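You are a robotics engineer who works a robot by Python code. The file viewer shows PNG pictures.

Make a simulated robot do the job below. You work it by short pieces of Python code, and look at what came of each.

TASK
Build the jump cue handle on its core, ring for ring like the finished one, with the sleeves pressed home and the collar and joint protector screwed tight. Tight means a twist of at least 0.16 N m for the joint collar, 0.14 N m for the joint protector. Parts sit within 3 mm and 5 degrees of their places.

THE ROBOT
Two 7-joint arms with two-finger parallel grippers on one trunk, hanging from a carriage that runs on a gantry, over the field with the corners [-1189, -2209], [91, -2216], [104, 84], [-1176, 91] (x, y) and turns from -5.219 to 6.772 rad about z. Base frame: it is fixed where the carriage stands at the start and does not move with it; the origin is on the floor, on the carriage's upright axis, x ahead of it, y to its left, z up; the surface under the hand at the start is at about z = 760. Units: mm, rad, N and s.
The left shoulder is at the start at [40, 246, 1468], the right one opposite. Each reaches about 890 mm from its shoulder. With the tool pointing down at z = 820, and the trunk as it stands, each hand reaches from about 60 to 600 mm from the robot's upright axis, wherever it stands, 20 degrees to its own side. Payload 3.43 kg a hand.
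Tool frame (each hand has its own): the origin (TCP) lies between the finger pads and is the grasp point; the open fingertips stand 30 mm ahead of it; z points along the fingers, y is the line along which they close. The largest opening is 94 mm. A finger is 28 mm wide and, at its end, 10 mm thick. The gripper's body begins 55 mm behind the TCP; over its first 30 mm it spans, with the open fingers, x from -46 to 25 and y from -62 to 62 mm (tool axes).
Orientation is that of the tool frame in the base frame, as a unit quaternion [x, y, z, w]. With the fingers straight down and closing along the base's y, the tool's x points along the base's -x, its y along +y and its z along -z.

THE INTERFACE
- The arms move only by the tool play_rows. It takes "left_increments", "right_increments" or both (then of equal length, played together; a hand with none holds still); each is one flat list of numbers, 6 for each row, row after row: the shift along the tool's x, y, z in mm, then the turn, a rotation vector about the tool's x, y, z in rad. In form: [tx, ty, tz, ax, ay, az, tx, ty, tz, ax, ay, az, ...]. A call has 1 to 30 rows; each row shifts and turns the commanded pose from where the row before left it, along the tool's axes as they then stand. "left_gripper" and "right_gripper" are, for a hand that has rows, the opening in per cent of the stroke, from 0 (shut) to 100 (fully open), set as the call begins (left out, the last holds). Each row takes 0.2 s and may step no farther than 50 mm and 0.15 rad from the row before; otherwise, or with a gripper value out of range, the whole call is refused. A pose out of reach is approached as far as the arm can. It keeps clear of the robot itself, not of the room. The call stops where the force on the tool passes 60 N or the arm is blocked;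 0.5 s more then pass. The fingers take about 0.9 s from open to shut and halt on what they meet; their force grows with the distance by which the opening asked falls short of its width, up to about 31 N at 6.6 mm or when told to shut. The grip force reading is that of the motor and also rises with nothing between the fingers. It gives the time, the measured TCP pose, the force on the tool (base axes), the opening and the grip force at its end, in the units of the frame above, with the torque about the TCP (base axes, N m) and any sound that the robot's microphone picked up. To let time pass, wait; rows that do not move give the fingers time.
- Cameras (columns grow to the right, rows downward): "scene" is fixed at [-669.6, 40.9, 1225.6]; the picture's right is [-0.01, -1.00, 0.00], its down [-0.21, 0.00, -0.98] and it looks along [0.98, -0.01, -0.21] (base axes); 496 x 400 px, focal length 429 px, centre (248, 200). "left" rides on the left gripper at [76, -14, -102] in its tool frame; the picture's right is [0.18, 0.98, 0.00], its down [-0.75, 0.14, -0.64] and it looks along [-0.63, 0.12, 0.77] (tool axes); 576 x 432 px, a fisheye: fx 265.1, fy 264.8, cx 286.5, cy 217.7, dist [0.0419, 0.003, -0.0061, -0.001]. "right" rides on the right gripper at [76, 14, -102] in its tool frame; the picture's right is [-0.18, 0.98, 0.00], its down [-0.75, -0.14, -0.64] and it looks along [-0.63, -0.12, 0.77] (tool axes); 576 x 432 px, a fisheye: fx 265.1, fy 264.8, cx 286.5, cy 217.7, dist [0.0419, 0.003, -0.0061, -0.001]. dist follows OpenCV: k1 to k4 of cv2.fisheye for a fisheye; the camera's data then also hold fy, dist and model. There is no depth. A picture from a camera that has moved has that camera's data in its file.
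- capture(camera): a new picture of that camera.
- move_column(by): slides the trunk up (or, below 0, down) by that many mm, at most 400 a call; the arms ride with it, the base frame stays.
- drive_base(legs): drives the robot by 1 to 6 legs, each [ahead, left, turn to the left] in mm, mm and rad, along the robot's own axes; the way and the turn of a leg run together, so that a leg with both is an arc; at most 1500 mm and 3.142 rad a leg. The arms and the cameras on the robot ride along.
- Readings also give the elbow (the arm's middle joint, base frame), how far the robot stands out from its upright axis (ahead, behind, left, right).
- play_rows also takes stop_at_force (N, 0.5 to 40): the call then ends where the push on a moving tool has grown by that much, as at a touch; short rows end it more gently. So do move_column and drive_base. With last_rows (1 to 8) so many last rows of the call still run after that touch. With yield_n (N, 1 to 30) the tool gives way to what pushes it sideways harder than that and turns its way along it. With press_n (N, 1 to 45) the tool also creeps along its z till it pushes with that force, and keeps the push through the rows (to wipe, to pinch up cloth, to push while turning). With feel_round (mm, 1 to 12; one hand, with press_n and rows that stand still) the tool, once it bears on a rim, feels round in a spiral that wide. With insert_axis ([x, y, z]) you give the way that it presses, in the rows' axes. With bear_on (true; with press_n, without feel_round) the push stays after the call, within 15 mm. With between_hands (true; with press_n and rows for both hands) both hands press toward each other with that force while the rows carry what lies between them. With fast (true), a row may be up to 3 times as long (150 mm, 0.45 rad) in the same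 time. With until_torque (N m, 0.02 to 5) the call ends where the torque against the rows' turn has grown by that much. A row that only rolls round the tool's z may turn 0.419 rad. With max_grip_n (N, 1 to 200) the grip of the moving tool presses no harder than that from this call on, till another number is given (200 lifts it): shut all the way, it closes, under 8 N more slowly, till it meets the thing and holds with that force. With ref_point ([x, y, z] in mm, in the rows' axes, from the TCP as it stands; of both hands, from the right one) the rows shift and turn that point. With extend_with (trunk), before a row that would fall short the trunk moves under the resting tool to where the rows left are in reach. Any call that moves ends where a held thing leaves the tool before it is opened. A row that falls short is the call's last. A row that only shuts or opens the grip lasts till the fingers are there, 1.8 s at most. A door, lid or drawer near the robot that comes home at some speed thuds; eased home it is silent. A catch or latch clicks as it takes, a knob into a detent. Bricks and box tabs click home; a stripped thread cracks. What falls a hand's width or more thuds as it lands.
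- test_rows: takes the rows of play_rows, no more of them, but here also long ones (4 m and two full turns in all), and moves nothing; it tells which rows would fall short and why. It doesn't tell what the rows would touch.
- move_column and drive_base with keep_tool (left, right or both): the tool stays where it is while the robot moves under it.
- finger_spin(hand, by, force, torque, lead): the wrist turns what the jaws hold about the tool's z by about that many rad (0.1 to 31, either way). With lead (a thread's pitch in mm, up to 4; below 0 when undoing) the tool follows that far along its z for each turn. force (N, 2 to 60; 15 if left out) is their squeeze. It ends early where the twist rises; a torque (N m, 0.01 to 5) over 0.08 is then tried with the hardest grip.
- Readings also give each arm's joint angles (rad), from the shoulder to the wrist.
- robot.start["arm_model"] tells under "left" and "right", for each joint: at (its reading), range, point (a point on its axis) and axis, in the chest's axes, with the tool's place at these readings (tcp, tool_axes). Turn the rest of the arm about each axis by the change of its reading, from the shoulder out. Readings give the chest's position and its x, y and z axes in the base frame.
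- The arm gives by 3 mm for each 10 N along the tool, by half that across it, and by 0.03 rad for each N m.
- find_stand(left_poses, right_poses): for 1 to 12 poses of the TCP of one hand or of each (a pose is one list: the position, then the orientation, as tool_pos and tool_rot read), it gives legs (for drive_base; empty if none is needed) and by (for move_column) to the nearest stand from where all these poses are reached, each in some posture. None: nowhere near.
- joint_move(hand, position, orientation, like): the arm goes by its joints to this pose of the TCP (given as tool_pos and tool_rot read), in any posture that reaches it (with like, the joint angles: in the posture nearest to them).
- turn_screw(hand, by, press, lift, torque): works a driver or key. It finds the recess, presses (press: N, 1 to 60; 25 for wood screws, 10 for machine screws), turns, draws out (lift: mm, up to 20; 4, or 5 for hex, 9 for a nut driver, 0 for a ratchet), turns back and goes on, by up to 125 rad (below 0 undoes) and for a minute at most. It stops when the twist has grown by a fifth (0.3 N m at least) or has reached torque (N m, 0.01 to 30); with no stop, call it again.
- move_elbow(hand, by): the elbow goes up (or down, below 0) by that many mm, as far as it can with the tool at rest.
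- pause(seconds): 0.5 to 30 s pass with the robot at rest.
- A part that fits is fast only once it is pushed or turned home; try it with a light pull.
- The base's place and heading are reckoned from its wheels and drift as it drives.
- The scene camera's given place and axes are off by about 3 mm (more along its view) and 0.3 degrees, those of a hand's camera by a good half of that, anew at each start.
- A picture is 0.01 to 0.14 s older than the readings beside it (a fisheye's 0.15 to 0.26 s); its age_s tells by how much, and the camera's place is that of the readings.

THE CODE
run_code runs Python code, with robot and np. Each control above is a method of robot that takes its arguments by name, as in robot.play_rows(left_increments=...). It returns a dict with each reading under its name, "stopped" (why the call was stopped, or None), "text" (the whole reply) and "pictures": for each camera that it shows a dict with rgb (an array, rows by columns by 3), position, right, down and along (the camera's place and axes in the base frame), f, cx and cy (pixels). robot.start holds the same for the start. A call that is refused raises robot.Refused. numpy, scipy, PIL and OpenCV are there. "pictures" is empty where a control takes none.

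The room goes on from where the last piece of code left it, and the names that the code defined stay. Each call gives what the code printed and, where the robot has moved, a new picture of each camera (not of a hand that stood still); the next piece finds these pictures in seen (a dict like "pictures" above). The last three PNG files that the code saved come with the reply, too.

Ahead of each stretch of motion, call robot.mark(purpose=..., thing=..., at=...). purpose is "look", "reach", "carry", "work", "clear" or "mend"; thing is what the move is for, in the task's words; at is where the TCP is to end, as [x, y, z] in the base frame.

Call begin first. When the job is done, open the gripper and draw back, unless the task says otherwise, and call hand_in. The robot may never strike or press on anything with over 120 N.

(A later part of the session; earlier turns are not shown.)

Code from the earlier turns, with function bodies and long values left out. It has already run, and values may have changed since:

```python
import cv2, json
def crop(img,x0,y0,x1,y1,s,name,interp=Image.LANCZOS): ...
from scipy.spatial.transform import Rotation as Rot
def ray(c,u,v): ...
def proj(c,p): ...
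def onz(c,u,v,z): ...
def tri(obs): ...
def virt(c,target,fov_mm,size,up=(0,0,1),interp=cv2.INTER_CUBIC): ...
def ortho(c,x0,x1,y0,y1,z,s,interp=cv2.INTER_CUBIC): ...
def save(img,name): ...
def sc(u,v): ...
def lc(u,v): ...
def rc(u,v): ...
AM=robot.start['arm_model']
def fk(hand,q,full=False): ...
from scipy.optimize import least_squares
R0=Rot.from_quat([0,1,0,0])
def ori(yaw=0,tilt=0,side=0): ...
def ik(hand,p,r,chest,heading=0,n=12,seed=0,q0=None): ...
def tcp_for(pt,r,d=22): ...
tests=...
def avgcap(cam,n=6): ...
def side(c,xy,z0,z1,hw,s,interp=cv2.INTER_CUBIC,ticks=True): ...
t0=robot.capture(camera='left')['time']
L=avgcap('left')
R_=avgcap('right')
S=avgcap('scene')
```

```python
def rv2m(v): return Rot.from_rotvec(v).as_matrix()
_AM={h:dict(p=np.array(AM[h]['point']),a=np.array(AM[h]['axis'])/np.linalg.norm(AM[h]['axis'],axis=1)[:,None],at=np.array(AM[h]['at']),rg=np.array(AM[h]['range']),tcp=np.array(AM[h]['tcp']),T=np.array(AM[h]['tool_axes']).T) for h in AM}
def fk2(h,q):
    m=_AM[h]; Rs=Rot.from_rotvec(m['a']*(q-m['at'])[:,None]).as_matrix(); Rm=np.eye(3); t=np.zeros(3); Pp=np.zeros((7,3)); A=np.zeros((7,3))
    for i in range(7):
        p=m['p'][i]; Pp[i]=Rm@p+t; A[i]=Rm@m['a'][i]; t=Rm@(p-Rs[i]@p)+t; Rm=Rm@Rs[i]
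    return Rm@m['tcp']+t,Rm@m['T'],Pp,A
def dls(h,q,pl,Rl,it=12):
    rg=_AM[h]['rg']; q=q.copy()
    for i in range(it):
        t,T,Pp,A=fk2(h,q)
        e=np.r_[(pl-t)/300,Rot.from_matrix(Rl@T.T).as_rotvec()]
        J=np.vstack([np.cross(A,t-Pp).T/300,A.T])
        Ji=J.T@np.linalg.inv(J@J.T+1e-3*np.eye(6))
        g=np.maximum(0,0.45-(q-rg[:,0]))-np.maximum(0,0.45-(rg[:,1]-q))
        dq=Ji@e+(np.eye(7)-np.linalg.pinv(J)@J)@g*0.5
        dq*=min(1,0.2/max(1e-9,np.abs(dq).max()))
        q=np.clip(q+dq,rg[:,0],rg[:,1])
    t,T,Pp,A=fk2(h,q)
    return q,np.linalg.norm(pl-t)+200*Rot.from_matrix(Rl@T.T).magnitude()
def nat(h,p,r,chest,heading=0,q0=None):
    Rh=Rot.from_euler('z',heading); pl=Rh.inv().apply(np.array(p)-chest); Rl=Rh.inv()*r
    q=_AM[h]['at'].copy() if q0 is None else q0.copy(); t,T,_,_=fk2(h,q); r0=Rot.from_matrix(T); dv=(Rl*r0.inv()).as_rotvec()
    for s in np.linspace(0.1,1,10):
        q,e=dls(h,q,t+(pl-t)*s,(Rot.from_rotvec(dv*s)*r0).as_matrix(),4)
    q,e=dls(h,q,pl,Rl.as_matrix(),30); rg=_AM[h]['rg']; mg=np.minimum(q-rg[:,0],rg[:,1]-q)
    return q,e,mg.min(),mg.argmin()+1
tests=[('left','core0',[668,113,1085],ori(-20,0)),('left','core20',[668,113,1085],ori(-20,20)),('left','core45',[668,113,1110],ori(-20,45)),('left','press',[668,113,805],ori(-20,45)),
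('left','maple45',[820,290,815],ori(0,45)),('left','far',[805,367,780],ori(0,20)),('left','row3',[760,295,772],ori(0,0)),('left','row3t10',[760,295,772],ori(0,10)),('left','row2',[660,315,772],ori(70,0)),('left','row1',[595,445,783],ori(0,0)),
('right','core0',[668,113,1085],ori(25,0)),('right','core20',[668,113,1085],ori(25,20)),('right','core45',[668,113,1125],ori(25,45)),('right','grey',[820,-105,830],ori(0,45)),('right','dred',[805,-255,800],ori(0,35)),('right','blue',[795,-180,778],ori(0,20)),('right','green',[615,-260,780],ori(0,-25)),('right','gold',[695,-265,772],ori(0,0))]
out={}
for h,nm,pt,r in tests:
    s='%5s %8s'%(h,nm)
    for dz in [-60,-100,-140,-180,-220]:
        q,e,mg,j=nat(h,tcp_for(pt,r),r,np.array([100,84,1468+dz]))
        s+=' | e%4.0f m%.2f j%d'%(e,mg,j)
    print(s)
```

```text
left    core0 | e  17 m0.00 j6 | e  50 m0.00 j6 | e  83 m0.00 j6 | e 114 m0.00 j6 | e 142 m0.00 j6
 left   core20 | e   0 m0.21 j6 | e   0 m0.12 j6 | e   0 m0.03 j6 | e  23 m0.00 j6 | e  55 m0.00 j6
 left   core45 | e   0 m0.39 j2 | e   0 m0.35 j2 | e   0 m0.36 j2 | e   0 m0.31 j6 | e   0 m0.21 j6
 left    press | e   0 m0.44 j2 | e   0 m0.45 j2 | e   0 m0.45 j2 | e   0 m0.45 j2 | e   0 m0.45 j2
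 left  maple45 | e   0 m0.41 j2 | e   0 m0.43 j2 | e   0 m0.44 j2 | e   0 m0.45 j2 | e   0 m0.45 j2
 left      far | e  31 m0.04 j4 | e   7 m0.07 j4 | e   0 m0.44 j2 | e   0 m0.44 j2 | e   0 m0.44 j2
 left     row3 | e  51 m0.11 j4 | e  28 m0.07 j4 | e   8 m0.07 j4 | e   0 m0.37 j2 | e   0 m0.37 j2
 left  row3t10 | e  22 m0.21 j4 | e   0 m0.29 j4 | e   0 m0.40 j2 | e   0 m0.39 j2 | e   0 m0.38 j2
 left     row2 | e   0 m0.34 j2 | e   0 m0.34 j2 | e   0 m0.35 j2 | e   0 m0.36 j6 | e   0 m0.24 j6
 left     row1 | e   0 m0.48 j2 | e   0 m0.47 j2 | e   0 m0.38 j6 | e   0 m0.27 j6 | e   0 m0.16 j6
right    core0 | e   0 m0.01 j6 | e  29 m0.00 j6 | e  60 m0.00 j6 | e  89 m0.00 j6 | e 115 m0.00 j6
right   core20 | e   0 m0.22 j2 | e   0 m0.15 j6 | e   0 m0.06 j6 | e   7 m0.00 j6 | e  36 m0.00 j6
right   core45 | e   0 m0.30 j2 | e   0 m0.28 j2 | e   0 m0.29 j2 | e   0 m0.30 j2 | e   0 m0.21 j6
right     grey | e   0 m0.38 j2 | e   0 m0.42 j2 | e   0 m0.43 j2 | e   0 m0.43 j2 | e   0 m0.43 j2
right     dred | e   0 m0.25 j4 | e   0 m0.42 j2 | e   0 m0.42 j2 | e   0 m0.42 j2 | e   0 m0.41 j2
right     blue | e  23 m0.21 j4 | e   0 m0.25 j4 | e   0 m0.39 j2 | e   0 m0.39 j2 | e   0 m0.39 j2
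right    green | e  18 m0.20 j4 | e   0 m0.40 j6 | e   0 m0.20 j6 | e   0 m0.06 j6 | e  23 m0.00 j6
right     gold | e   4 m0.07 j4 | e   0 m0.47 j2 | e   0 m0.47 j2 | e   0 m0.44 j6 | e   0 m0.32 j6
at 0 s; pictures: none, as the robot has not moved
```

```python
def pose(r,h): return np.array(r[h+'_tool_pos'],float),Rot.from_quat(r[h+'_tool_rot'])
ST=robot.start
def overlay(c,polys,box=None,s=3,col=(0,255,0),interp=cv2.INTER_CUBIC):
    x0,y0,x1,y1=box if box else (0,0,c['rgb'].shape[1],c['rgb'].shape[0])
    im=cv2.resize(c['rgb'][y0:y1,x0:x1],None,fx=s,fy=s,interpolation=interp).copy()
    for pl in polys:
        uv=(proj(c,np.array(pl))+0.5-[x0,y0])*s-0.5
        cv2.polylines(im,[np.round(uv*16).astype(np.int32)],False,col,1,cv2.LINE_AA,4)
    return im
def seg(a,b,n=10): return np.linspace(a,b,n)
def fingers(p,r,gap):
    o=[]
    for sg in (-1,1):
        y=sg*gap/2
        pts=np.vstack([seg([14,y,-40],[14,y,30]),seg([14,y,30],[-14,y,30]),seg([-14,y,30],[-14,y,-40])]); o.append(p+r.apply(pts))
        o.append(p+r.apply(seg([14,y,0],[-14,y,0]))); o.append(p+r.apply(seg([14,y,30],[14,y+10*sg,30])))
    return o
for h,c,n in (('left',L,'a.png'),('right',R_,'b.png')):
    p,r=pose(ST,h); print(h,r.inv().apply(c['position']-p),r.inv().apply(np.array([c['right'],c['down'],c['along']])))
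    save(overlay(c,fingers(p,r,94),(90,120,490,320),4),n)
crop(S['rgb'],60,100,200,220,8,'c.png')
```

```text
left [  75.   -14.  -102.4] [[ 0.1844  0.9829  0.0022]
 [-0.7529  0.1427 -0.6424]
 [-0.6317  0.1169  0.7663]]
right [  76.3   12.6 -103.6] [[-1.835e-01  9.830e-01 -2.000e-04]
 [-7.532e-01 -1.408e-01 -6.425e-01]
 [-6.316e-01 -1.178e-01  7.663e-01]]
at 0 s; pictures: a.png, b.png, c.png
```

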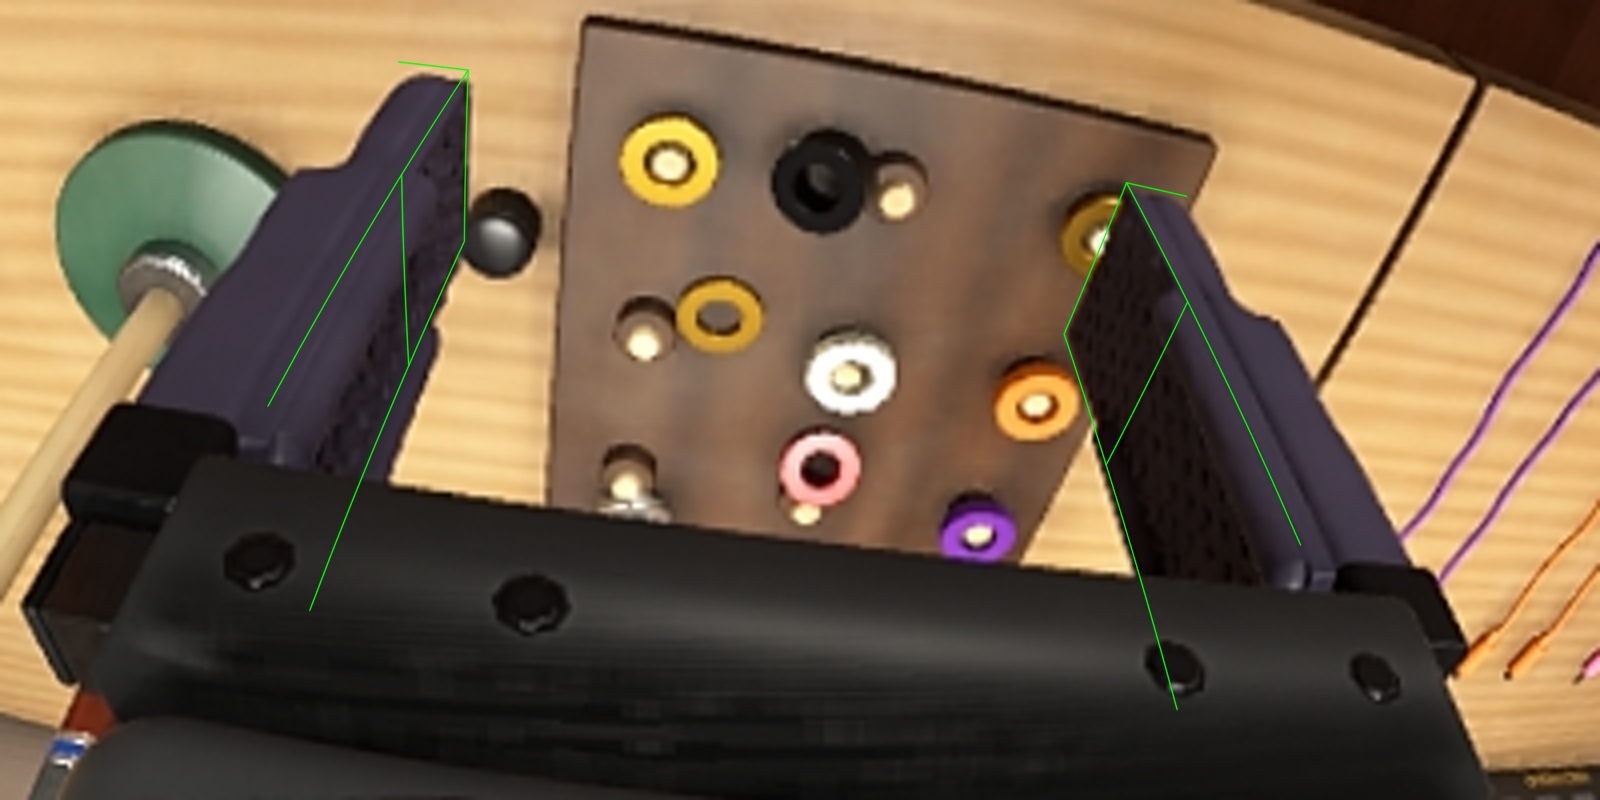

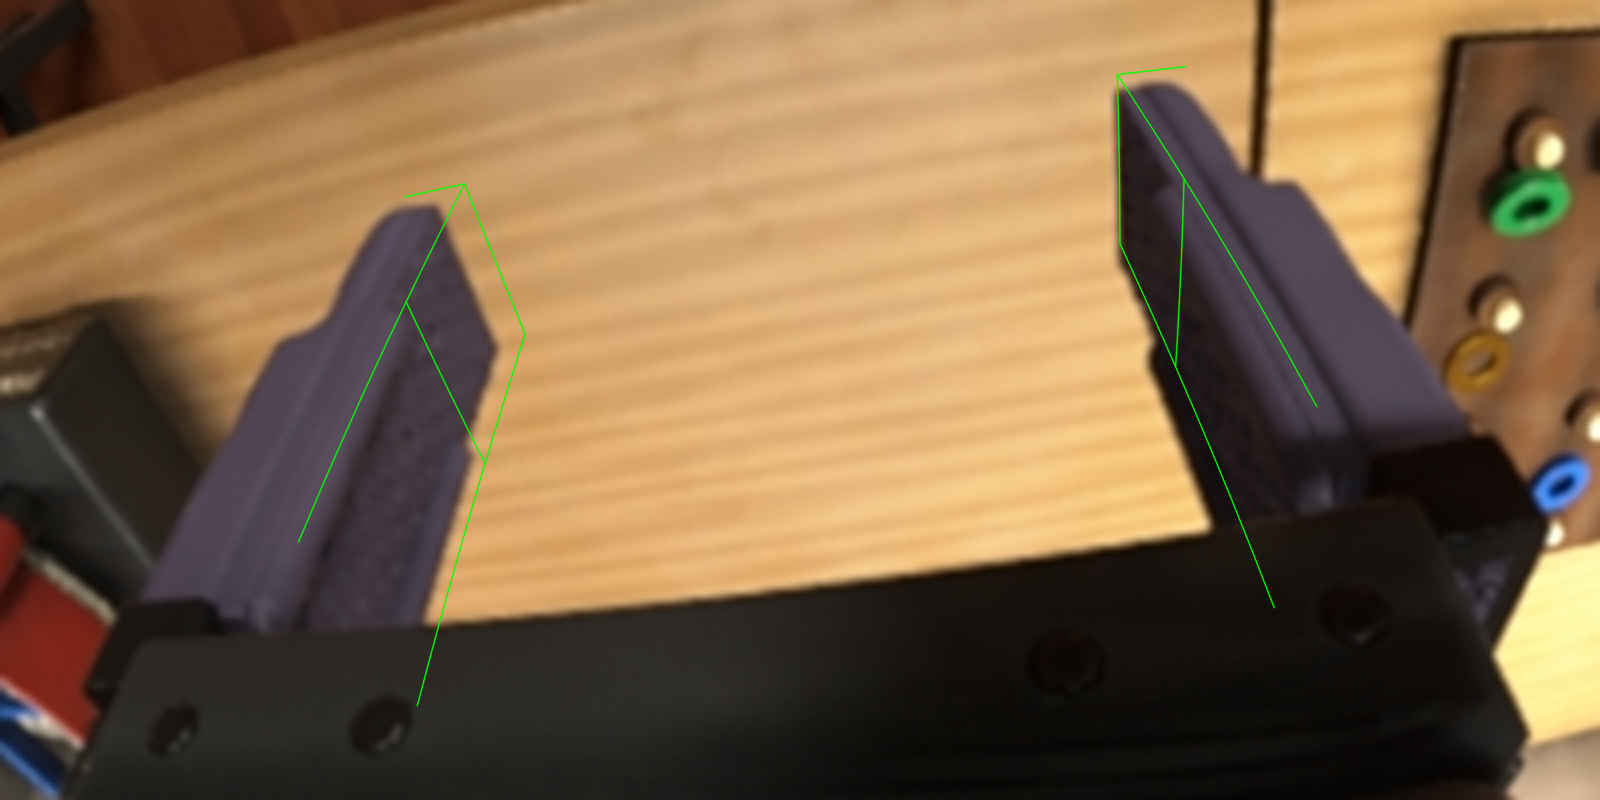

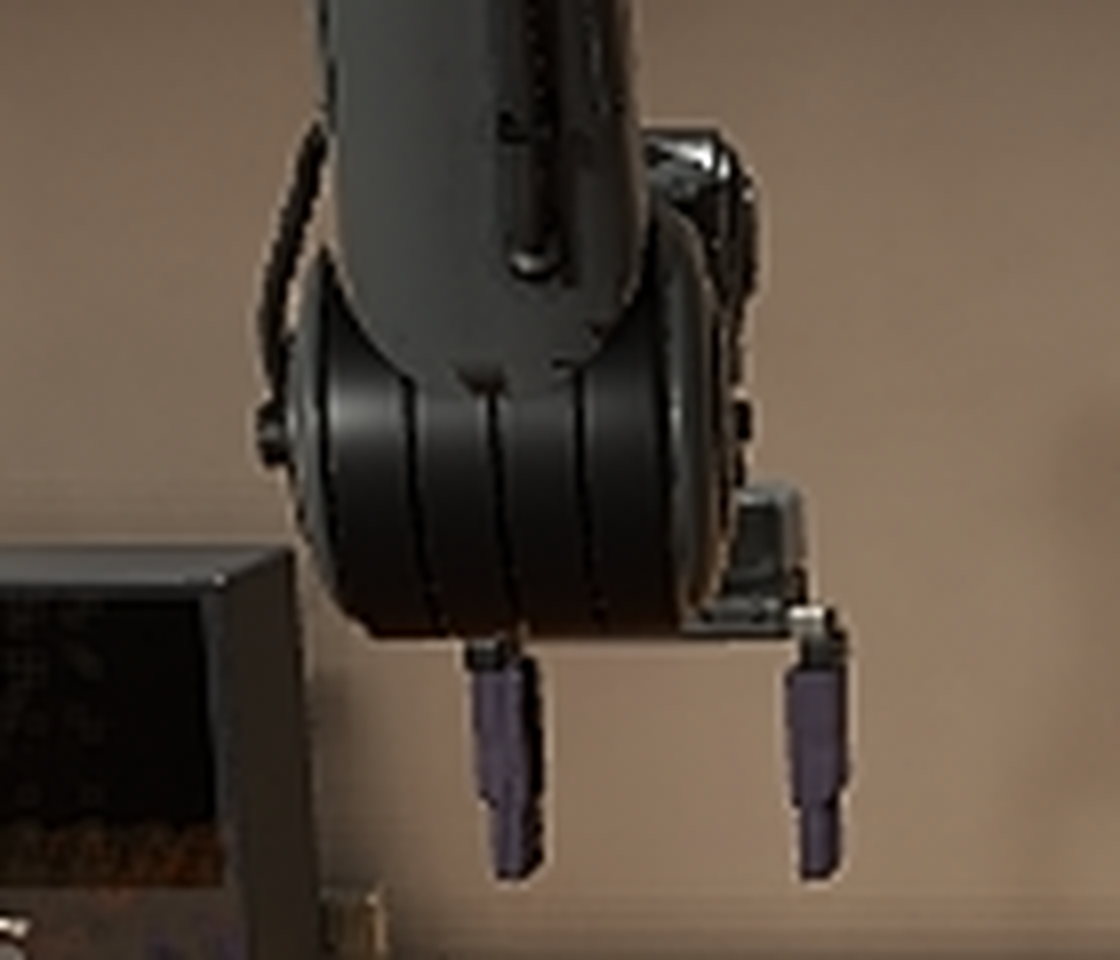

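```python
HIST=[]
def snap(h,r,tag,n=3):
    c=avgcap(h,n); c['tp'],c['tr']=pose(r,h); c['tag']=tag; c['h']=h; c['gap']=r[h+'_finger_gap']; HIST.append(c); return c
L0=dict(L); L0['tp'],L0['tr']=pose(ST,'left'); R0_=dict(R_); R0_['tp'],R0_['tr']=pose(ST,'right'); S0=S
robot.mark(purpose='reach',thing='black butt cap',at=[605,395,985])
r=robot.drive_base(legs=[[97,80,0]])
print(r['text'])
L1=snap('left',r,'L1'); R1=snap('right',r,'R1')
for c in (L1,R1): print(c['tr'].inv().apply(c['position']-c['tp']))
save(np.hstack([ortho(L1,540,860,200,500,780,3),ortho(R1,540,860,-310,-50,780,3)]),'a.png')
```

```text
time: 1.5
left_tool_pos: [606.1, 391.4, 985.4]
left_tool_rot: [0.0, 1.0, 0.0, 0.0]
left_force: [0.3, -1.2, 0.1]
left_torque: [-0.01, 0.03, 0.0]
left_finger_gap: 94.0
left_grasp_force: 0.0
left_joint angles: [0.236, 0.028, 0.154, 1.501, -0.045, -1.738, -0.11]
left_elbow: [247.3, 341.0, 1144.9]
right_tool_pos: [579.7, -439.4, 985.0]
right_tool_rot: [0.0, 1.0, 0.0, 0.0]
right_force: [-0.6, -0.6, 0.6]
right_torque: [0.01, -0.01, -0.03]
right_finger_gap: 93.8
right_grasp_force: 0.1
right_joint angles: [0.326, 0.199, 0.49, 1.306, 0.129, -1.686, -0.653]
right_elbow: [270.9, -248.3, 1163.6]
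trunk travel left (down, up): [-781.0, 0.0]
robot x, y, heading: [99.4, 83.0, 0.002]
stands out: [552.0, 94.0, 375.0, 580.0]
chest position: [101.0, 79.0, 1467.8]
chest axes: [[1.0, 0.0001, 0.0], [-0.0001, 1.0, 0.0001], [0.0, -0.0001, 1.0]]
[  76.1  -12.5 -103. ]
[  77.    15.9 -102.4]
at 2 s; pictures: scene, right, left, a.png
```

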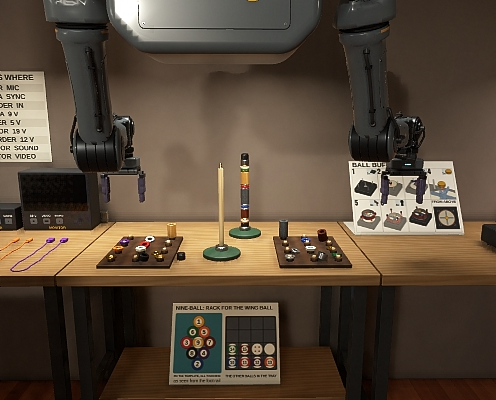

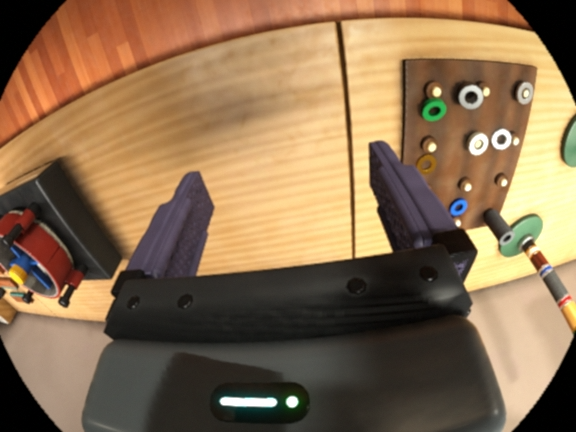

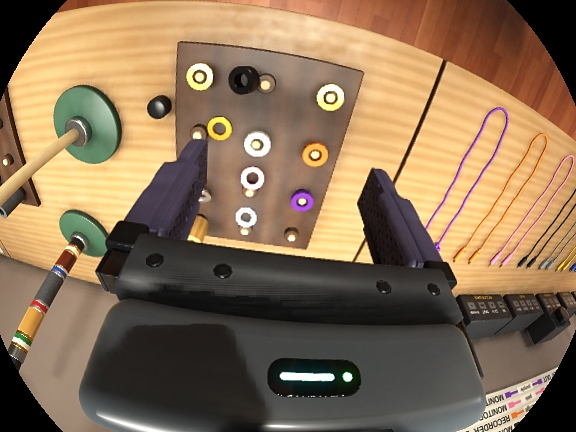

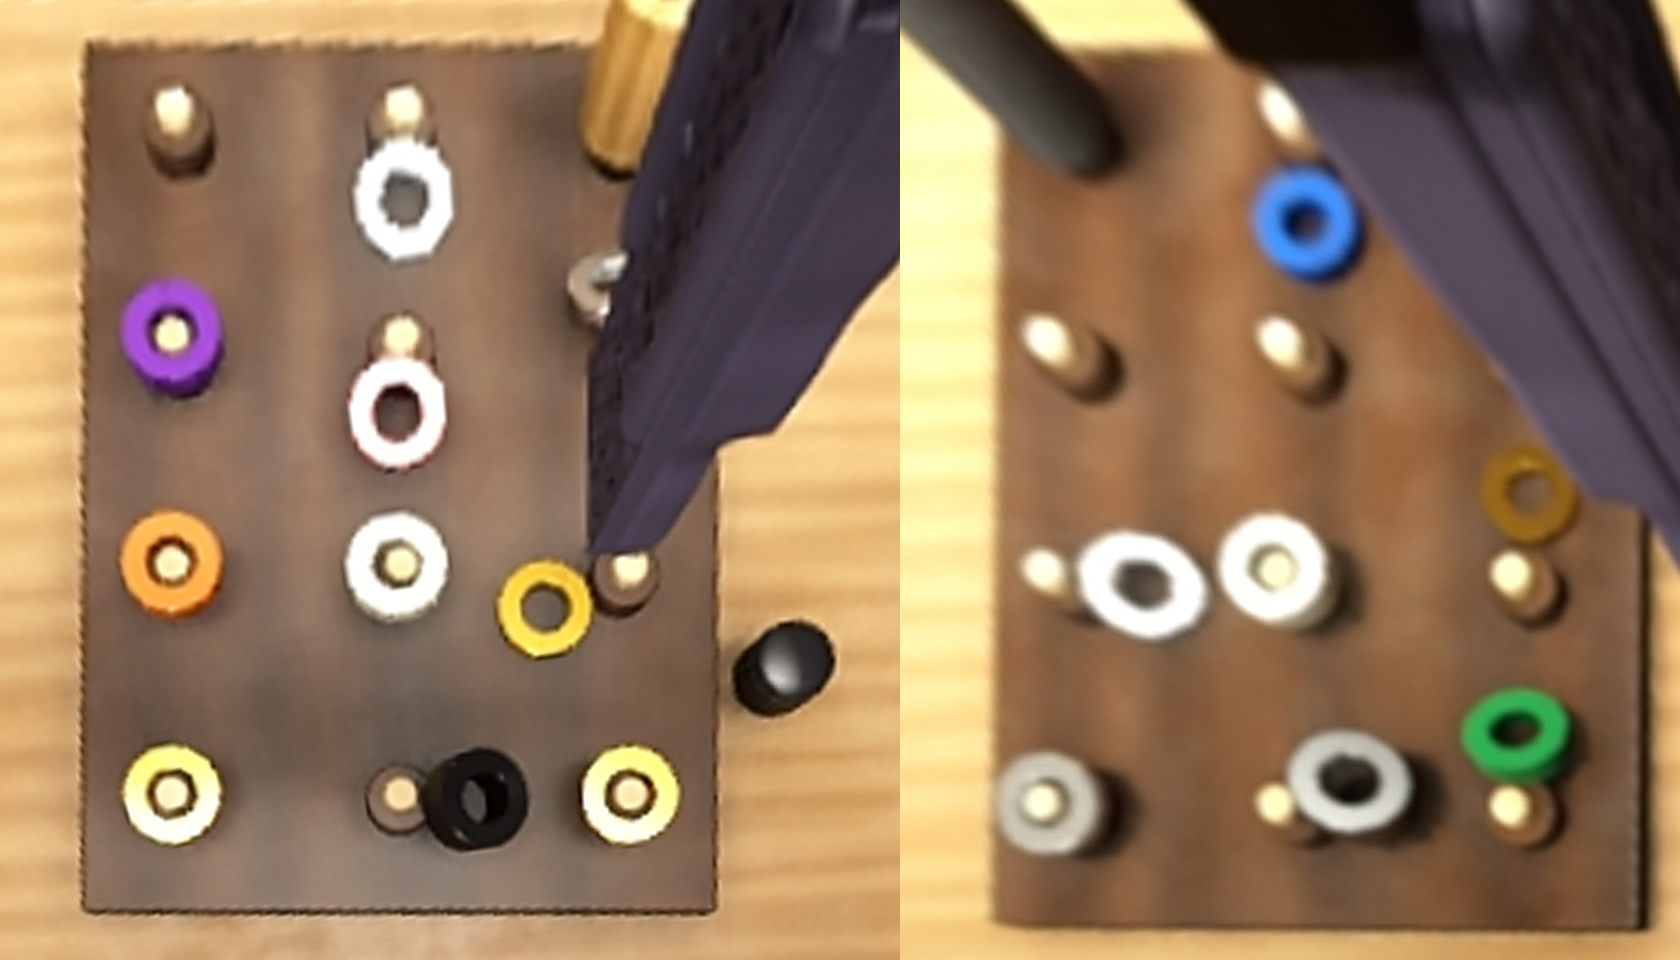

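```python
np.set_printoptions(precision=4,suppress=True,linewidth=160)
for a,b in ((L0,L1),(R0_,R1)):
    print(b['position']-a['position'],b['tp']-a['tp']); print(a['right'],b['right'],a['along'],b['along'])
print(r['left_tool_rot'],type(r['left_tool_rot']),r['left_tool_pos'])
for i in range(3): print(robot.capture(camera='left')['pictures']['left']['position'])
def look(c,pt,fov=70,sz=400,up=(1,0,0)): return virt(c,pt,fov,(sz,sz),up)
save(np.vstack([np.hstack([look(c,p)['rgb'] for p in ([595,342,780],[723,368,778],[793,366,778],[762,300,772])]) for c in (L0,L1)]+[np.hstack([look(S0,p,up=(0,0,1))['rgb'] for p in ([595,342,780],[723,368,778],[793,366,778],[762,300,772])])]),'a.png')
save(side(L1,(902,37),750,1085,50,4),'b.png')
```

```text
[98.3 80.   0.4] [99.4 78.5 -0.2]
[-0.1844  0.9829 -0.0022] [-0.1854  0.9827  0.0006] [ 0.6317  0.1169 -0.7663] [ 0.6302  0.1193 -0.7672]
[99.6 81.3 -0.7] [100.3  78.    0.5]
[0.1835 0.983  0.0002] [0.1841 0.9829 0.0007] [ 0.6316 -0.1178 -0.7663] [ 0.6311 -0.1176 -0.7667]
[0.0, 1.0, 0.0, 0.0] <class 'list'> [606.1, 391.4, 985.4]
[ 530.   378.9 1088.4]
[ 530.   378.9 1088.4]
[ 530.   378.9 1088.4]
at 2 s; pictures: a.png, b.png
```

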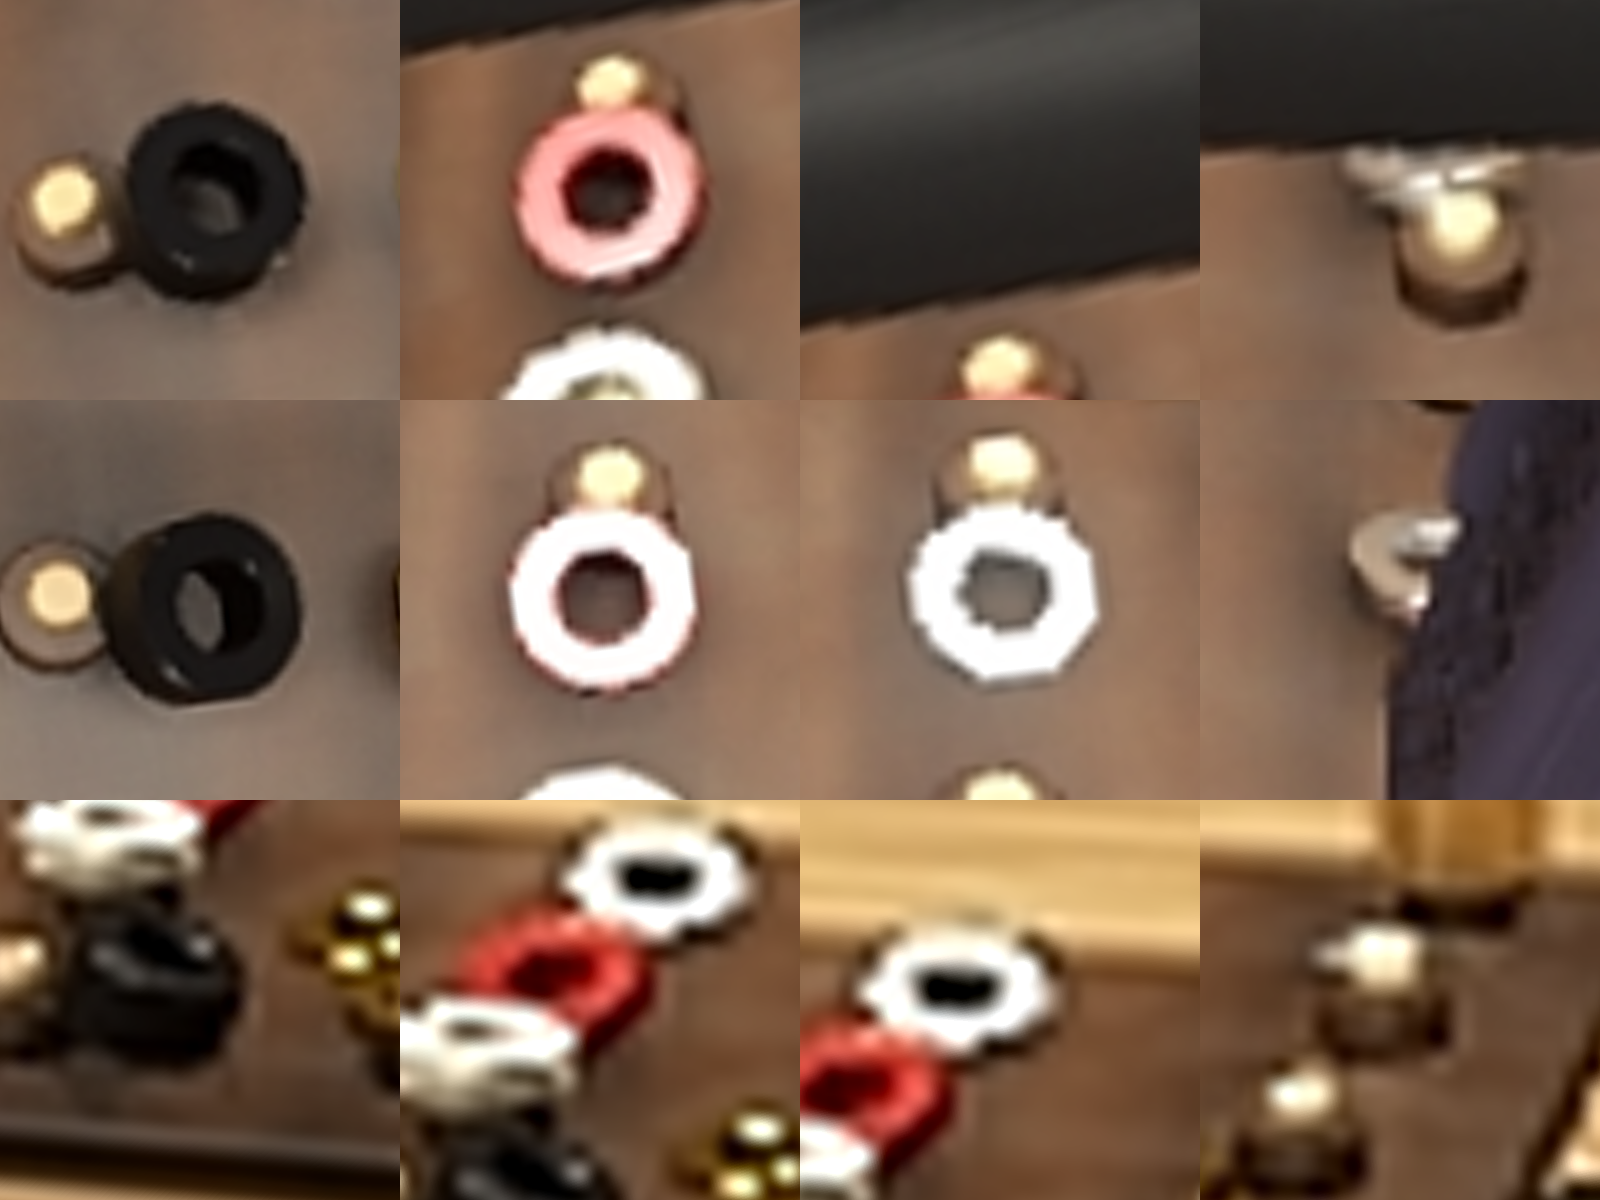

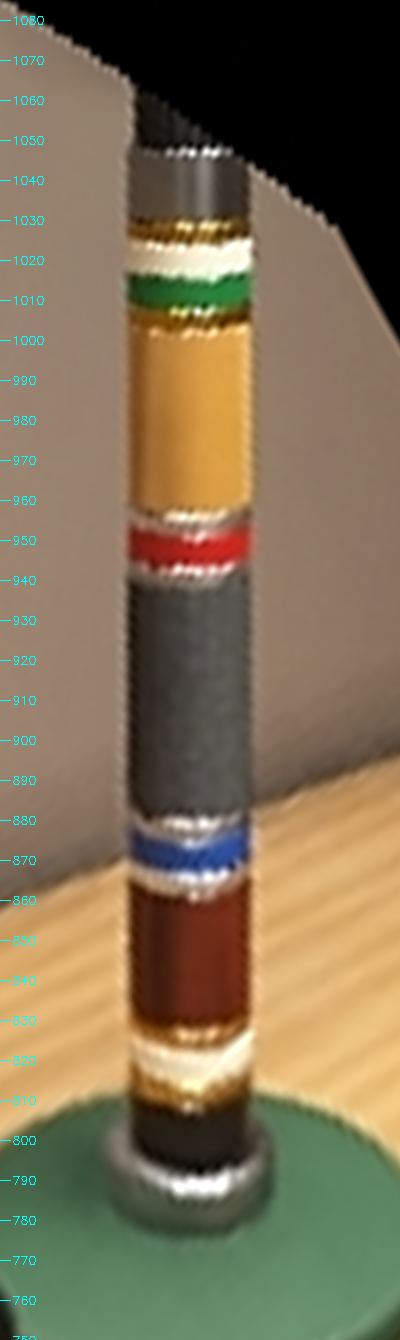

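```python
from scipy.ndimage import map_coordinates, gaussian_filter
def basis(n):
    n=np.array(n,float); n/=np.linalg.norm(n); a=np.cross([0,1,0],n); a/=np.linalg.norm(a); return a,np.cross(n,a),n
def circ(c,n,rad,ang):
    a,b,n=basis(n); return np.array(c)+rad*(np.cos(ang)[:,None]*a+np.sin(ang)[:,None]*b)
def nvec(tilt,az): t,a=np.radians([tilt,az]); return np.array([np.sin(t)*np.cos(a),np.sin(t)*np.sin(a),np.cos(t)])
def tiltaz(n): n=np.array(n)/np.linalg.norm(n); return np.round([np.degrees(np.arccos(n[2])),np.degrees(np.arctan2(n[1],n[0]))],1)
A72=np.linspace(0,2*np.pi,73)
def ringpolys(c,n,h,ro=16,ri=8.5):
    n=np.array(n)/np.linalg.norm(n); c=np.array(c,float)
    o=[circ(c+n*h/2,n,ro,A72),circ(c-n*h/2,n,ro,A72)]
    if ri: o.append(circ(c+n*h/2,n,ri,A72))
    return o
def ring_edges(cam,c,n,h,ro,ri,N=48,inner=True,topnear=False):
    """list of (level,radius,angle) of edges that are outlines in this view"""
    a,b,n=basis(n); ang=np.linspace(0,2*np.pi,N,endpoint=False); rad=np.cos(ang)[:,None]*a+np.sin(ang)[:,None]*b
    E=[]; up=1 if (cam['position']-c)@n>0 else -1
    for an,rd in zip(ang,rad):
        facing=(cam['position']-(c+rd*ro))@rd>0
        if not facing: E.append((up*.5,ro,an))
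        else:
            E.append((-up*.5,ro,an))
            if topnear: E.append((up*.5,ro,an))
        if inner and ri and (inner=='all' or (cam['position']-(c+rd*ri))@rd>0): E.append((up*.5,ri,an))
    v=cam['position']-c; an0=np.arctan2(v@b,v@a); da=np.arccos(min(1,ro/max(ro,np.hypot(v@a,v@b))))
    m=int(h/2.5); W=[(l,ro,an0+s*da) for s in (-1,1) for l in np.linspace(-.5,.5,m+2)[1:-1]] if h>10 and da>0.5 else []
    return np.array(E+W),np.r_[np.zeros(len(E)),np.ones(len(W))].astype(bool)
def edge_pts(E,c,n,h,dr=0):
    a,b,n=basis(n); return c+E[:,0:1]*h*n+(E[:,1:2]+dr*np.where(E[:,1:2]>12,1,-1))*(np.cos(E[:,2:3])*a+np.sin(E[:,2:3])*b)
def find_edges(cam,uv,nr,w,sig=0.5):
    key='_f%.1f'%sig
    if key not in cam: cam[key]=[gaussian_filter(np.sqrt(cam['rgb'][...,k].astype(float)*255),sig) for k in range(3)]
    ts=np.arange(-w-0.5,w+0.51,0.1); pts=uv[:,None,:]+ts[None,:,None]*nr[:,None,:]
    prof=np.stack([map_coordinates(ch,[pts[...,1],pts[...,0]],order=3,mode='nearest') for ch in cam[key]],-1)
    g=np.linalg.norm(prof[:,10:]-prof[:,:-10],axis=-1); tm=ts[5:-5]
    k=np.argmax(g*np.exp(-0.5*(tm/(1.0*w))**2),1)
    for it in range(12):
        i=np.arange(len(k)); kl=np.clip(k-1,0,len(tm)-1); kr=np.clip(k+1,0,len(tm)-1)
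        k=np.where(g[i,kl]>g[i,k],kl,np.where(g[i,kr]>g[i,k],kr,k))
    ok=(k>0)&(k<len(tm)-1)
    return uv+tm[k][:,None]*nr,np.where(ok,g[np.arange(len(k)),k],0)
def fit_ring(cams,model,x0,h,ro=16,ri=8.5,ws=(4,3,2,1.5,1.5),prior=None,mask=None,inner=True,topnear=False,gmin=8):
    """model(x)->(centre,normal[,h[,dr]])"""
    x=np.array(x0,float)
    def M(x):
        o=list(model(x)); return o[0],o[1],(o[2] if len(o)>2 else h),(o[3] if len(o)>3 else 0)
    for w in ws:
        c,n,hh,dr=M(x); D=[]
        for cam in cams:
            E,wall=ring_edges(cam,c,n,hh,ro,ri,inner=inner,topnear=topnear)
            P3=edge_pts(E,c,n,hh,dr); uv=proj(cam,P3); E2=E.copy(); E2[~wall,2]+=0.01; E2[wall,0]+=0.01
            tg=proj(cam,edge_pts(E2,c,n,hh,dr))-uv; tg/=np.linalg.norm(tg,axis=1)[:,None]; nr=np.c_[tg[:,1],-tg[:,0]]
            q,g=find_edges(cam,uv,nr,w); ok=g>gmin
            if mask is not None: ok&=mask(cam,P3,uv)
            D.append((cam,E[ok],q[ok],nr[ok],np.minimum(1,g[ok]/25)))
        def f(x):
            c,n,hh,dr=M(x); o=[wt*((proj(cam,edge_pts(E,c,n,hh,dr))-q)*nr).sum(1)/0.4 for cam,E,q,nr,wt in D]
            if prior: o.append(np.atleast_1d(prior(x)))
            return np.concatenate(o)
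        o=least_squares(f,x,loss='soft_l1',x_scale='jac'); x=o.x
    try: sd=np.sqrt(np.diag(np.linalg.inv(o.jac.T@o.jac)))
    except: sd=None
    return x,dict(sd=sd,rms=0.4*np.sqrt(np.median(o.fun**2))*1.48,n=len(o.fun),D=D)
def show(c,pt,polys,fov=70,sz=500,up=(1,0,0),pts=None,gain=1):
    v=virt(c,pt,fov,(sz,sz),up)
    if gain!=1: v['rgb']=(255*(v['rgb']/255.)**(1/gain)).astype(np.uint8)
    im=overlay(v,polys,None,1)
    if pts is not None:
        for q in pts:
            u=proj(v,c['position']+100*ray(c,*q)); cv2.circle(im,(int(round(u[0])),int(round(u[1]))),2,(255,0,255),-1)
    return im
def free(x): return x[:3],np.array([x[3],x[4],1.])/np.linalg.norm([x[3],x[4],1.])
def lean(h,zt):
    def m(x):
        n=np.array([x[2],x[3],1.]); n/=np.linalg.norm(n); hh=h if h else x[4]
        return np.array([x[0],x[1],zt+16*np.hypot(n[0],n[1])+hh/2*n[2]]),n,hh
    return m
x,inf=fit_ring([L1],lean(16,768),[595,343,0,-.4],16,inner='all',topnear=True,gmin=4)
c,n,hh=lean(16,768)(x); print(c,tiltaz(n),inf['sd'],inf['rms'])
save(np.hstack([show(L1,c,ringpolys(c,n,hh),gain=2,pts=inf['D'][0][2]),show(L1,c,[],gain=2.2),show(L0,c,ringpolys(c,n,hh),gain=2)]),'a.png')
```

```text
[592.7961 342.302  781.1571] [  20.8 -101.9] [0.093  0.1225 0.0132 0.0171] 0.30684160351645134
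at 2 s; pictures: a.png
```

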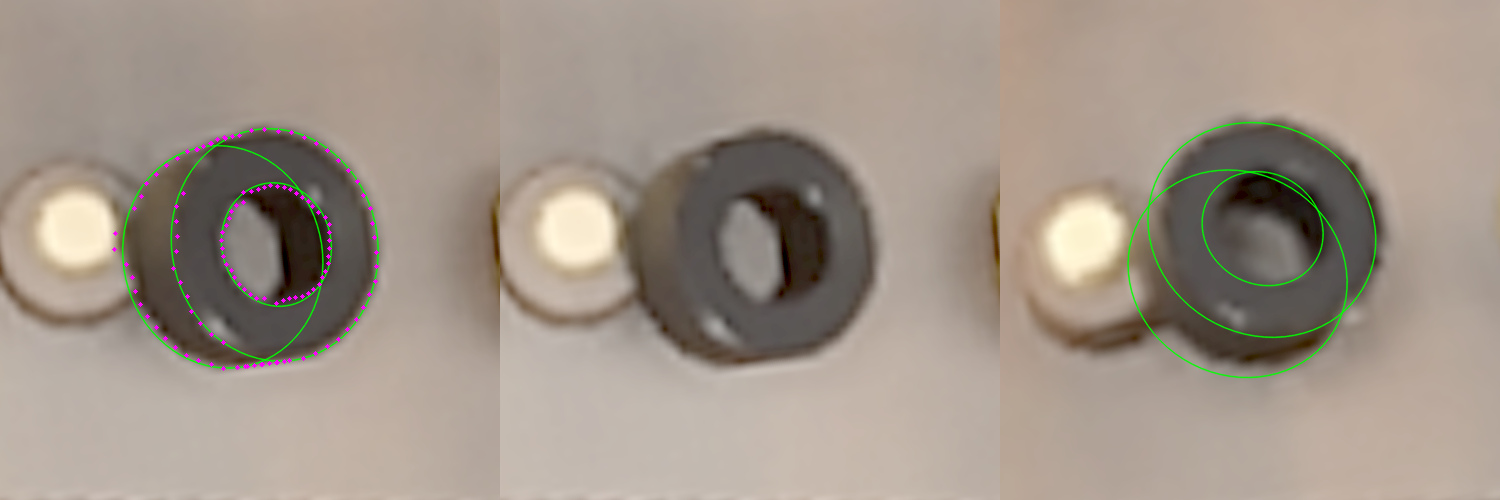

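```python
from scipy.spatial.transform import Slerp
CAMT={'left':np.array([76,-14,-102.]),'right':np.array([76,14,-102.])}
def meas(r,h):
    """tool pose from the readings: tool position, and joint model"""
    return pose(r,h)
CMD={'left':(np.array([605.9,392.3,985.7]),R0),'right':(np.array([579.2,-438.2,985.3]),R0)}
def curve(wps,rad=40):
    """wps: list of (p,Rot[,corner radius]); dense smooth path"""
    ps=[np.array(w[0],float) for w in wps]; rs=[w[1] for w in wps]
    ln=[max(np.linalg.norm(ps[i+1]-ps[i]),280*(rs[i].inv()*rs[i+1]).magnitude(),1e-3) for i in range(len(ps)-1)]
    s=np.r_[0,np.cumsum(ln)]; sl=Slerp(s,Rot.concatenate(rs)); PS=np.array(ps)
    lin=lambda u:(np.array([np.interp(u,s,PS[:,k]) for k in range(3)]),sl(np.clip(u,0,s[-1])))
    def at(u):
        for i in range(1,len(ps)-1):
            b=min(wps[i][2] if len(wps[i])>2 else rad,ln[i-1]/2,ln[i]/2)
            if b>0 and abs(u-s[i])<b:
                t=(u-s[i]+b)/(2*b); (p0,r0),(p2,r2)=lin(s[i]-b),lin(s[i]+b)
                p=(1-t)**2*p0+2*t*(1-t)*ps[i]+t*t*p2
                return p,rs[i]*Rot.from_rotvec((1-t)**2*(rs[i].inv()*r0).as_rotvec()+t*t*(rs[i].inv()*r2).as_rotvec())
        return lin(u)
    return at,s[-1]
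def profile(Ltot,vmax,n=None,acc=14,v_end=None):
    def prof(n):
        k=np.arange(n)+0.5
        return np.minimum(np.minimum(acc*k*1.2+2,(v_end or 1.5)+acc*0.7*(n-k)),vmax)
    if n is None:
        n=1
        while prof(n).sum()<Ltot: n+=1
    v=prof(n); return np.cumsum(v)/v.sum()*Ltot
def plan(h,wps,vmax=36,n=None,start=None,**k):
    at,Lt=curve([start or CMD[h]]+list(wps)); return [at(u) for u in profile(Lt,vmax,n,**k)]
def rows(h,poses,start=None):
    p,r=start or CMD[h]; o=[]
    for q,s in poses:
        o+=list(r.inv().apply(q-p))+list((r.inv()*s).as_rotvec()); p,r=q,s
    return [float(round(v,5)) for v in o]
def box(x,y,z,st=8):
    g=[np.linspace(a,b,max(2,int((b-a)/st)+1)) for a,b in (x,y,z)]; G=np.stack(np.meshgrid(*g),-1).reshape(-1,3)
    on=np.zeros(len(G),bool)
    for k,(a,b) in enumerate((x,y,z)): on|=(G[:,k]==a)|(G[:,k]==b)
    return G[on]
def handpts(h,gap):
    g=gap/2; cy=CAMT[h][1]
    return dict(fing=np.vstack([box((-14,14),(g,g+10),(0,30),4),box((-14,14),(-g-10,-g),(0,30),4),box((-15,15),(g,g+17),(-55,0),5),box((-15,15),(-g-17,-g),(-55,0),5)]),
        body=np.vstack([box((-46,25),(-62,62),(-85,-55),5),box((-46,46),(-55,55),(-240,-85))]),cam=box((40,100),(cy-25,cy+25),(-135,-85)))
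OBS={'core':(668,113,8,760,1064),'stand':(668,113,56,760,783),'model':(902,37,17,760,1072),'maple':(820,290,17,760,830),'grey':(820,-105,17,760,842),'dred':(805,-255,25,760,815),'prot':(635,238,14,760,785)}
def clear(h,poses,gap,skip=()):
    H=handpts(h,gap); out={}
    for p,r in poses:
        for part,pts in H.items():
            W=p+r.apply(pts); k=(part,'z'); out[k]=min(out.get(k,1e9),W[:,2].min())
            for nm,(x,y,rad,z0,z1) in OBS.items():
                if nm in skip: continue
                d=np.hypot(np.maximum(0,np.hypot(W[:,0]-x,W[:,1]-y)-rad),np.maximum(0,W[:,2]-z1)).min(); k=(part,nm); out[k]=min(out.get(k,1e9),d)
    return {a+'-'+b:round(float(v),1) for (a,b),v in out.items() if (b=='z' and v<830) or (b!='z' and v<45)}
LAST={}
def brief(r,hs):
    for h in hs:
        p,q=pose(r,h); cp,cr=CMD[h]
        print(h,'t',r['time'],'pos',p,'off',np.round(p-cp,1),'roff',np.round((q*cr.inv()).as_rotvec(),3),'F',r[h+'_force'],'T',r[h+'_torque'],'gap',r[h+'_finger_gap'],'gf',r[h+'_grasp_force'],'\n   q',r[h+'_joint angles'],'chest z',r['chest position'][2])
    known=('time','left_','right_','trunk','robot x','stands','chest')
    ex=[l for l in r['text'].split('\n') if not l.startswith(known)]
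    if r['stopped'] or ex: print('STOP:',r['stopped'],'|',ex)
def play(left=None,right=None,lg=None,rg=None,quiet=False,**kw):
    a={}; PL={'left':left,'right':right}
    for h,g in (('left',lg),('right',rg)):
        if PL[h] is not None:
            a[h+'_increments']=rows(h,PL[h])
            if g is not None: a[h+'_gripper']=float(np.clip(g/0.94,0,100))
    r=robot.play_rows(**a,**kw); hs=[h for h in PL if PL[h] is not None]
    for h in hs: CMD[h]=PL[h][-1]
    LAST['r']=r
    if not quiet or r['stopped']: brief(r,hs)
    if r['stopped']:
        for h in hs: CMD[h]=pose(r,h)
    return r
def test(left=None,right=None):
    a={h+'_increments':rows(h,p) for h,p in (('left',left),('right',right)) if p is not None}
    return robot.test_rows(**a)['text']
def grip_ori(n,yaw,tau):
    """tool leaning by tau against the part's axis n, closing axis in the part's plane"""
    n=np.array(n,float)/np.linalg.norm(n); ax=np.cross([0,0,1],n); s=np.linalg.norm(ax)
    Q=Rot.from_rotvec(ax/s*np.arcsin(s)) if s>1e-9 else Rot.identity()
    return Q*ori(yaw,tau)
capc,capn=c,n
g=grip_ori(capn,-90,45); hold=np.array([9.8,0,25.8]); gp=capc-g.apply(hold)
print(gp,g.apply([0,0,1]),clear('left',[(gp,g)],48))
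READY_R=(np.array([666,-45,1050.]),ori(10,25))
for h,(p,q) in (('left',(gp+[0,0,55],g)),('right',READY_R)):
    print(nat(h,p,q,np.array([101,79,1308.])))
```

```text
[590.8016 344.1708 808.6199] [ 0.0611 -0.4175 -0.9066] {'fing-z': 773.1}
(array([ 0.2856, -0.2376,  0.4385,  1.625 ,  0.2937, -1.9044, -2.2427]), np.float64(0.010546073237348443), np.float64(0.10270811729168772), np.int64(6))
(array([ 0.4332, -0.0005, -0.3363,  1.8639,  0.2548, -1.851 , -0.0666]), np.float64(1.3924099513144542e-05), np.float64(0.15610531178975817), np.int64(6))
at 2 s; pictures: none, as the robot has not moved
```

```python
robot.mark(purpose='reach',thing='black butt cap',at=[float(v) for v in np.round(gp)])
r=robot.move_column(by=-130,keep_tool='both'); brief(r,['left','right'])
```

```text
left t 2.3 pos [606.5 391.9 985.5] off [ 0.6 -0.4 -0.2] roff [0. 0. 0.] F [0.0, 0.1, -0.8] T [0.0, 0.04, -0.02] gap 94.0 gf 0.1 
   q [0.237, 0.028, 0.154, 1.517, -0.047, -1.756, -0.11] chest z 1461.1
right t 2.3 pos [ 580.1 -438.9  985.1] off [ 0.9 -0.7 -0.2] roff [0. 0. 0.] F [0.3, -0.4, 0.5] T [-0.01, 0.02, -0.02] gap 93.8 gf 0.1 
   q [0.326, 0.202, 0.478, 1.321, 0.171, -1.705, -0.684] chest z 1461.1
STOP: None | ['left hand out of reach, approached as far as the arm can: row 1']
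at 2 s; pictures: scene
```

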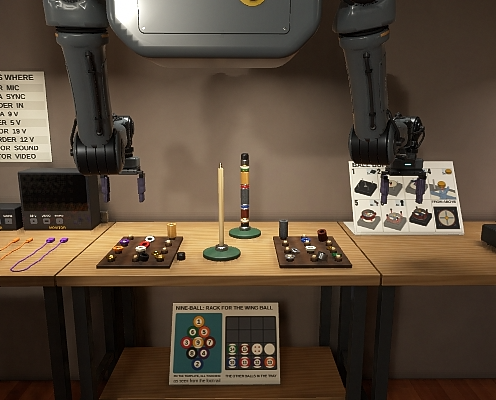

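```python
print(r['text'])
def tpose(h,*wps): return test(**{h:[(np.array(p,float),q) for p,q in wps]})
p0=CMD['left'][0]
for dz in (20,60,120): print(dz,tpose('left',(p0+[0,0,dz],R0)))
print('hover',tpose('left',(gp+[0,0,55],g),(gp,g)))
for t in (0,20,45):
    q=ori(-35,t); print('core',t,tpose('left',(tcp_for([668,113,1090],q,25),q)))
q=ori(-35,45); print('press',tpose('left',(tcp_for([668,113,1090],q,25),q),(tcp_for([668,113,805],q,25),q)))
print('ready',tpose('right',READY_R))
```

```text
time: 2.3
left_tool_pos: [606.5, 391.9, 985.5]
left_tool_rot: [0.0, 1.0, 0.0, 0.0]
left_force: [0.0, 0.1, -0.8]
left_torque: [0.0, 0.04, -0.02]
left_finger_gap: 94.0
left_grasp_force: 0.1
left_joint angles: [0.237, 0.028, 0.154, 1.517, -0.047, -1.756, -0.11]
left_elbow: [249.6, 340.7, 1143.8]
left hand out of reach, approached as far as the arm can: row 1
right_tool_pos: [580.1, -438.9, 985.1]
right_tool_rot: [0.0, 1.0, 0.0, 0.0]
right_force: [0.3, -0.4, 0.5]
right_torque: [-0.01, 0.02, -0.02]
right_finger_gap: 93.8
right_grasp_force: 0.1
right_joint angles: [0.326, 0.202, 0.478, 1.321, 0.171, -1.705, -0.684]
right_elbow: [272.7, -248.9, 1157.9]
trunk travel left (down, up): [-773.0, 8.0]
robot x, y, heading: [99.8, 83.4, 0.002]
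stands out: [552.0, 94.0, 375.0, 580.0]
chest position: [101.1, 81.1, 1461.1]
chest axes: [[1.0, 0.0001, 0.0001], [-0.0001, 1.0, 0.0], [-0.0001, 0.0, 1.0]]
20 left hand would fall short: row 1 (row 1: the arm would meet the robot's body; short by 19.0 mm and 0.0 rad; another posture of the arm reaches the last pose; with extend_with the robot looks for a place from which the rows are in reach)
60 left hand would fall short: row 1 (row 1: the arm would meet the robot's body; short by 59.0 mm and 0.0 rad; another posture of the arm reaches the last pose; with extend_with the robot looks for a place from which the rows are in reach)
120 left hand would fall short: row 1 (row 1: the arm would meet the robot's body; short by 119.0 mm and 0.0 rad; another posture of the arm reaches the last pose; with extend_with the robot looks for a place from which the rows are in reach)
hover every row is in reach
core 0 left hand would fall short: row 1 (row 1: the arm would meet the robot's body; short by 280.0 mm and 0.541 rad; another posture of the arm reaches the last pose; with extend_with the robot looks for a place from which the rows are in reach)
core 20 left hand would fall short: row 1 (row 1: the arm would meet the robot's body; short by 140.0 mm and 0.314 rad; another posture of the arm reaches the last pose; with extend_with the robot looks for a place from which the rows are in reach)
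core 45 every row is in reach
press every row is in reach
ready every row is in reach
at 2 s; pictures: scene
```

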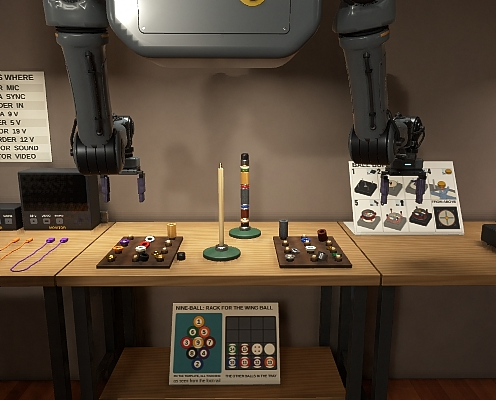

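```python
hov=(gp+capn*50,g)
pl=plan('left',[hov],n=18); pr=plan('right',[READY_R],n=18)
print(clear('left',pl,94),clear('right',pr,94)); t=test(pl,pr); print(t)
assert t.startswith('every')
robot.mark(purpose='reach',thing='black butt cap',at=[float(v) for v in np.round(gp)])
r=play(pl,pr,lg=50,rg=50)
print(r['left_tool_rot'])
L2=snap('left',r,'hover cap'); R2=snap('right',r,'ready')
S2=avgcap('scene'); crop(S2['rgb'],80,80,380,290,5,'a.png')
```

```text
{'fing-z': 818.2} {}
every row is in reach
left t 6.3 pos [587.2 328.4 855.5] off [0.1 1.6 0.1] roff [ 0.001 -0.001 -0.001] F [-0.3, -0.2, 0.9] T [0.02, 0.02, 0.02] gap 50.1 gf 0.0 
   q [0.311, -0.066, 0.588, 1.025, -0.867, -1.337, -1.295] chest z 1460.5
right t 6.3 pos [ 665.9  -45.4 1050.4] off [-0.1 -0.4  0.4] roff [-0.007  0.005 -0.006] F [0.5, -0.4, 0.4] T [0.03, 0.01, 0.01] gap 50.4 gf 0.1 
   q [0.239, -0.049, -0.305, 1.649, 0.339, -1.459, -0.202] chest z 1460.5
STOP: None | ["left joints allow a turn about the tool's z of: [3.84, -1.396]", "right joints allow a turn about the tool's z of: [1.222, -5.76]"]
[0.701, 0.68, -0.126, 0.175]
at 6 s; pictures: scene, right, left, a.png
```

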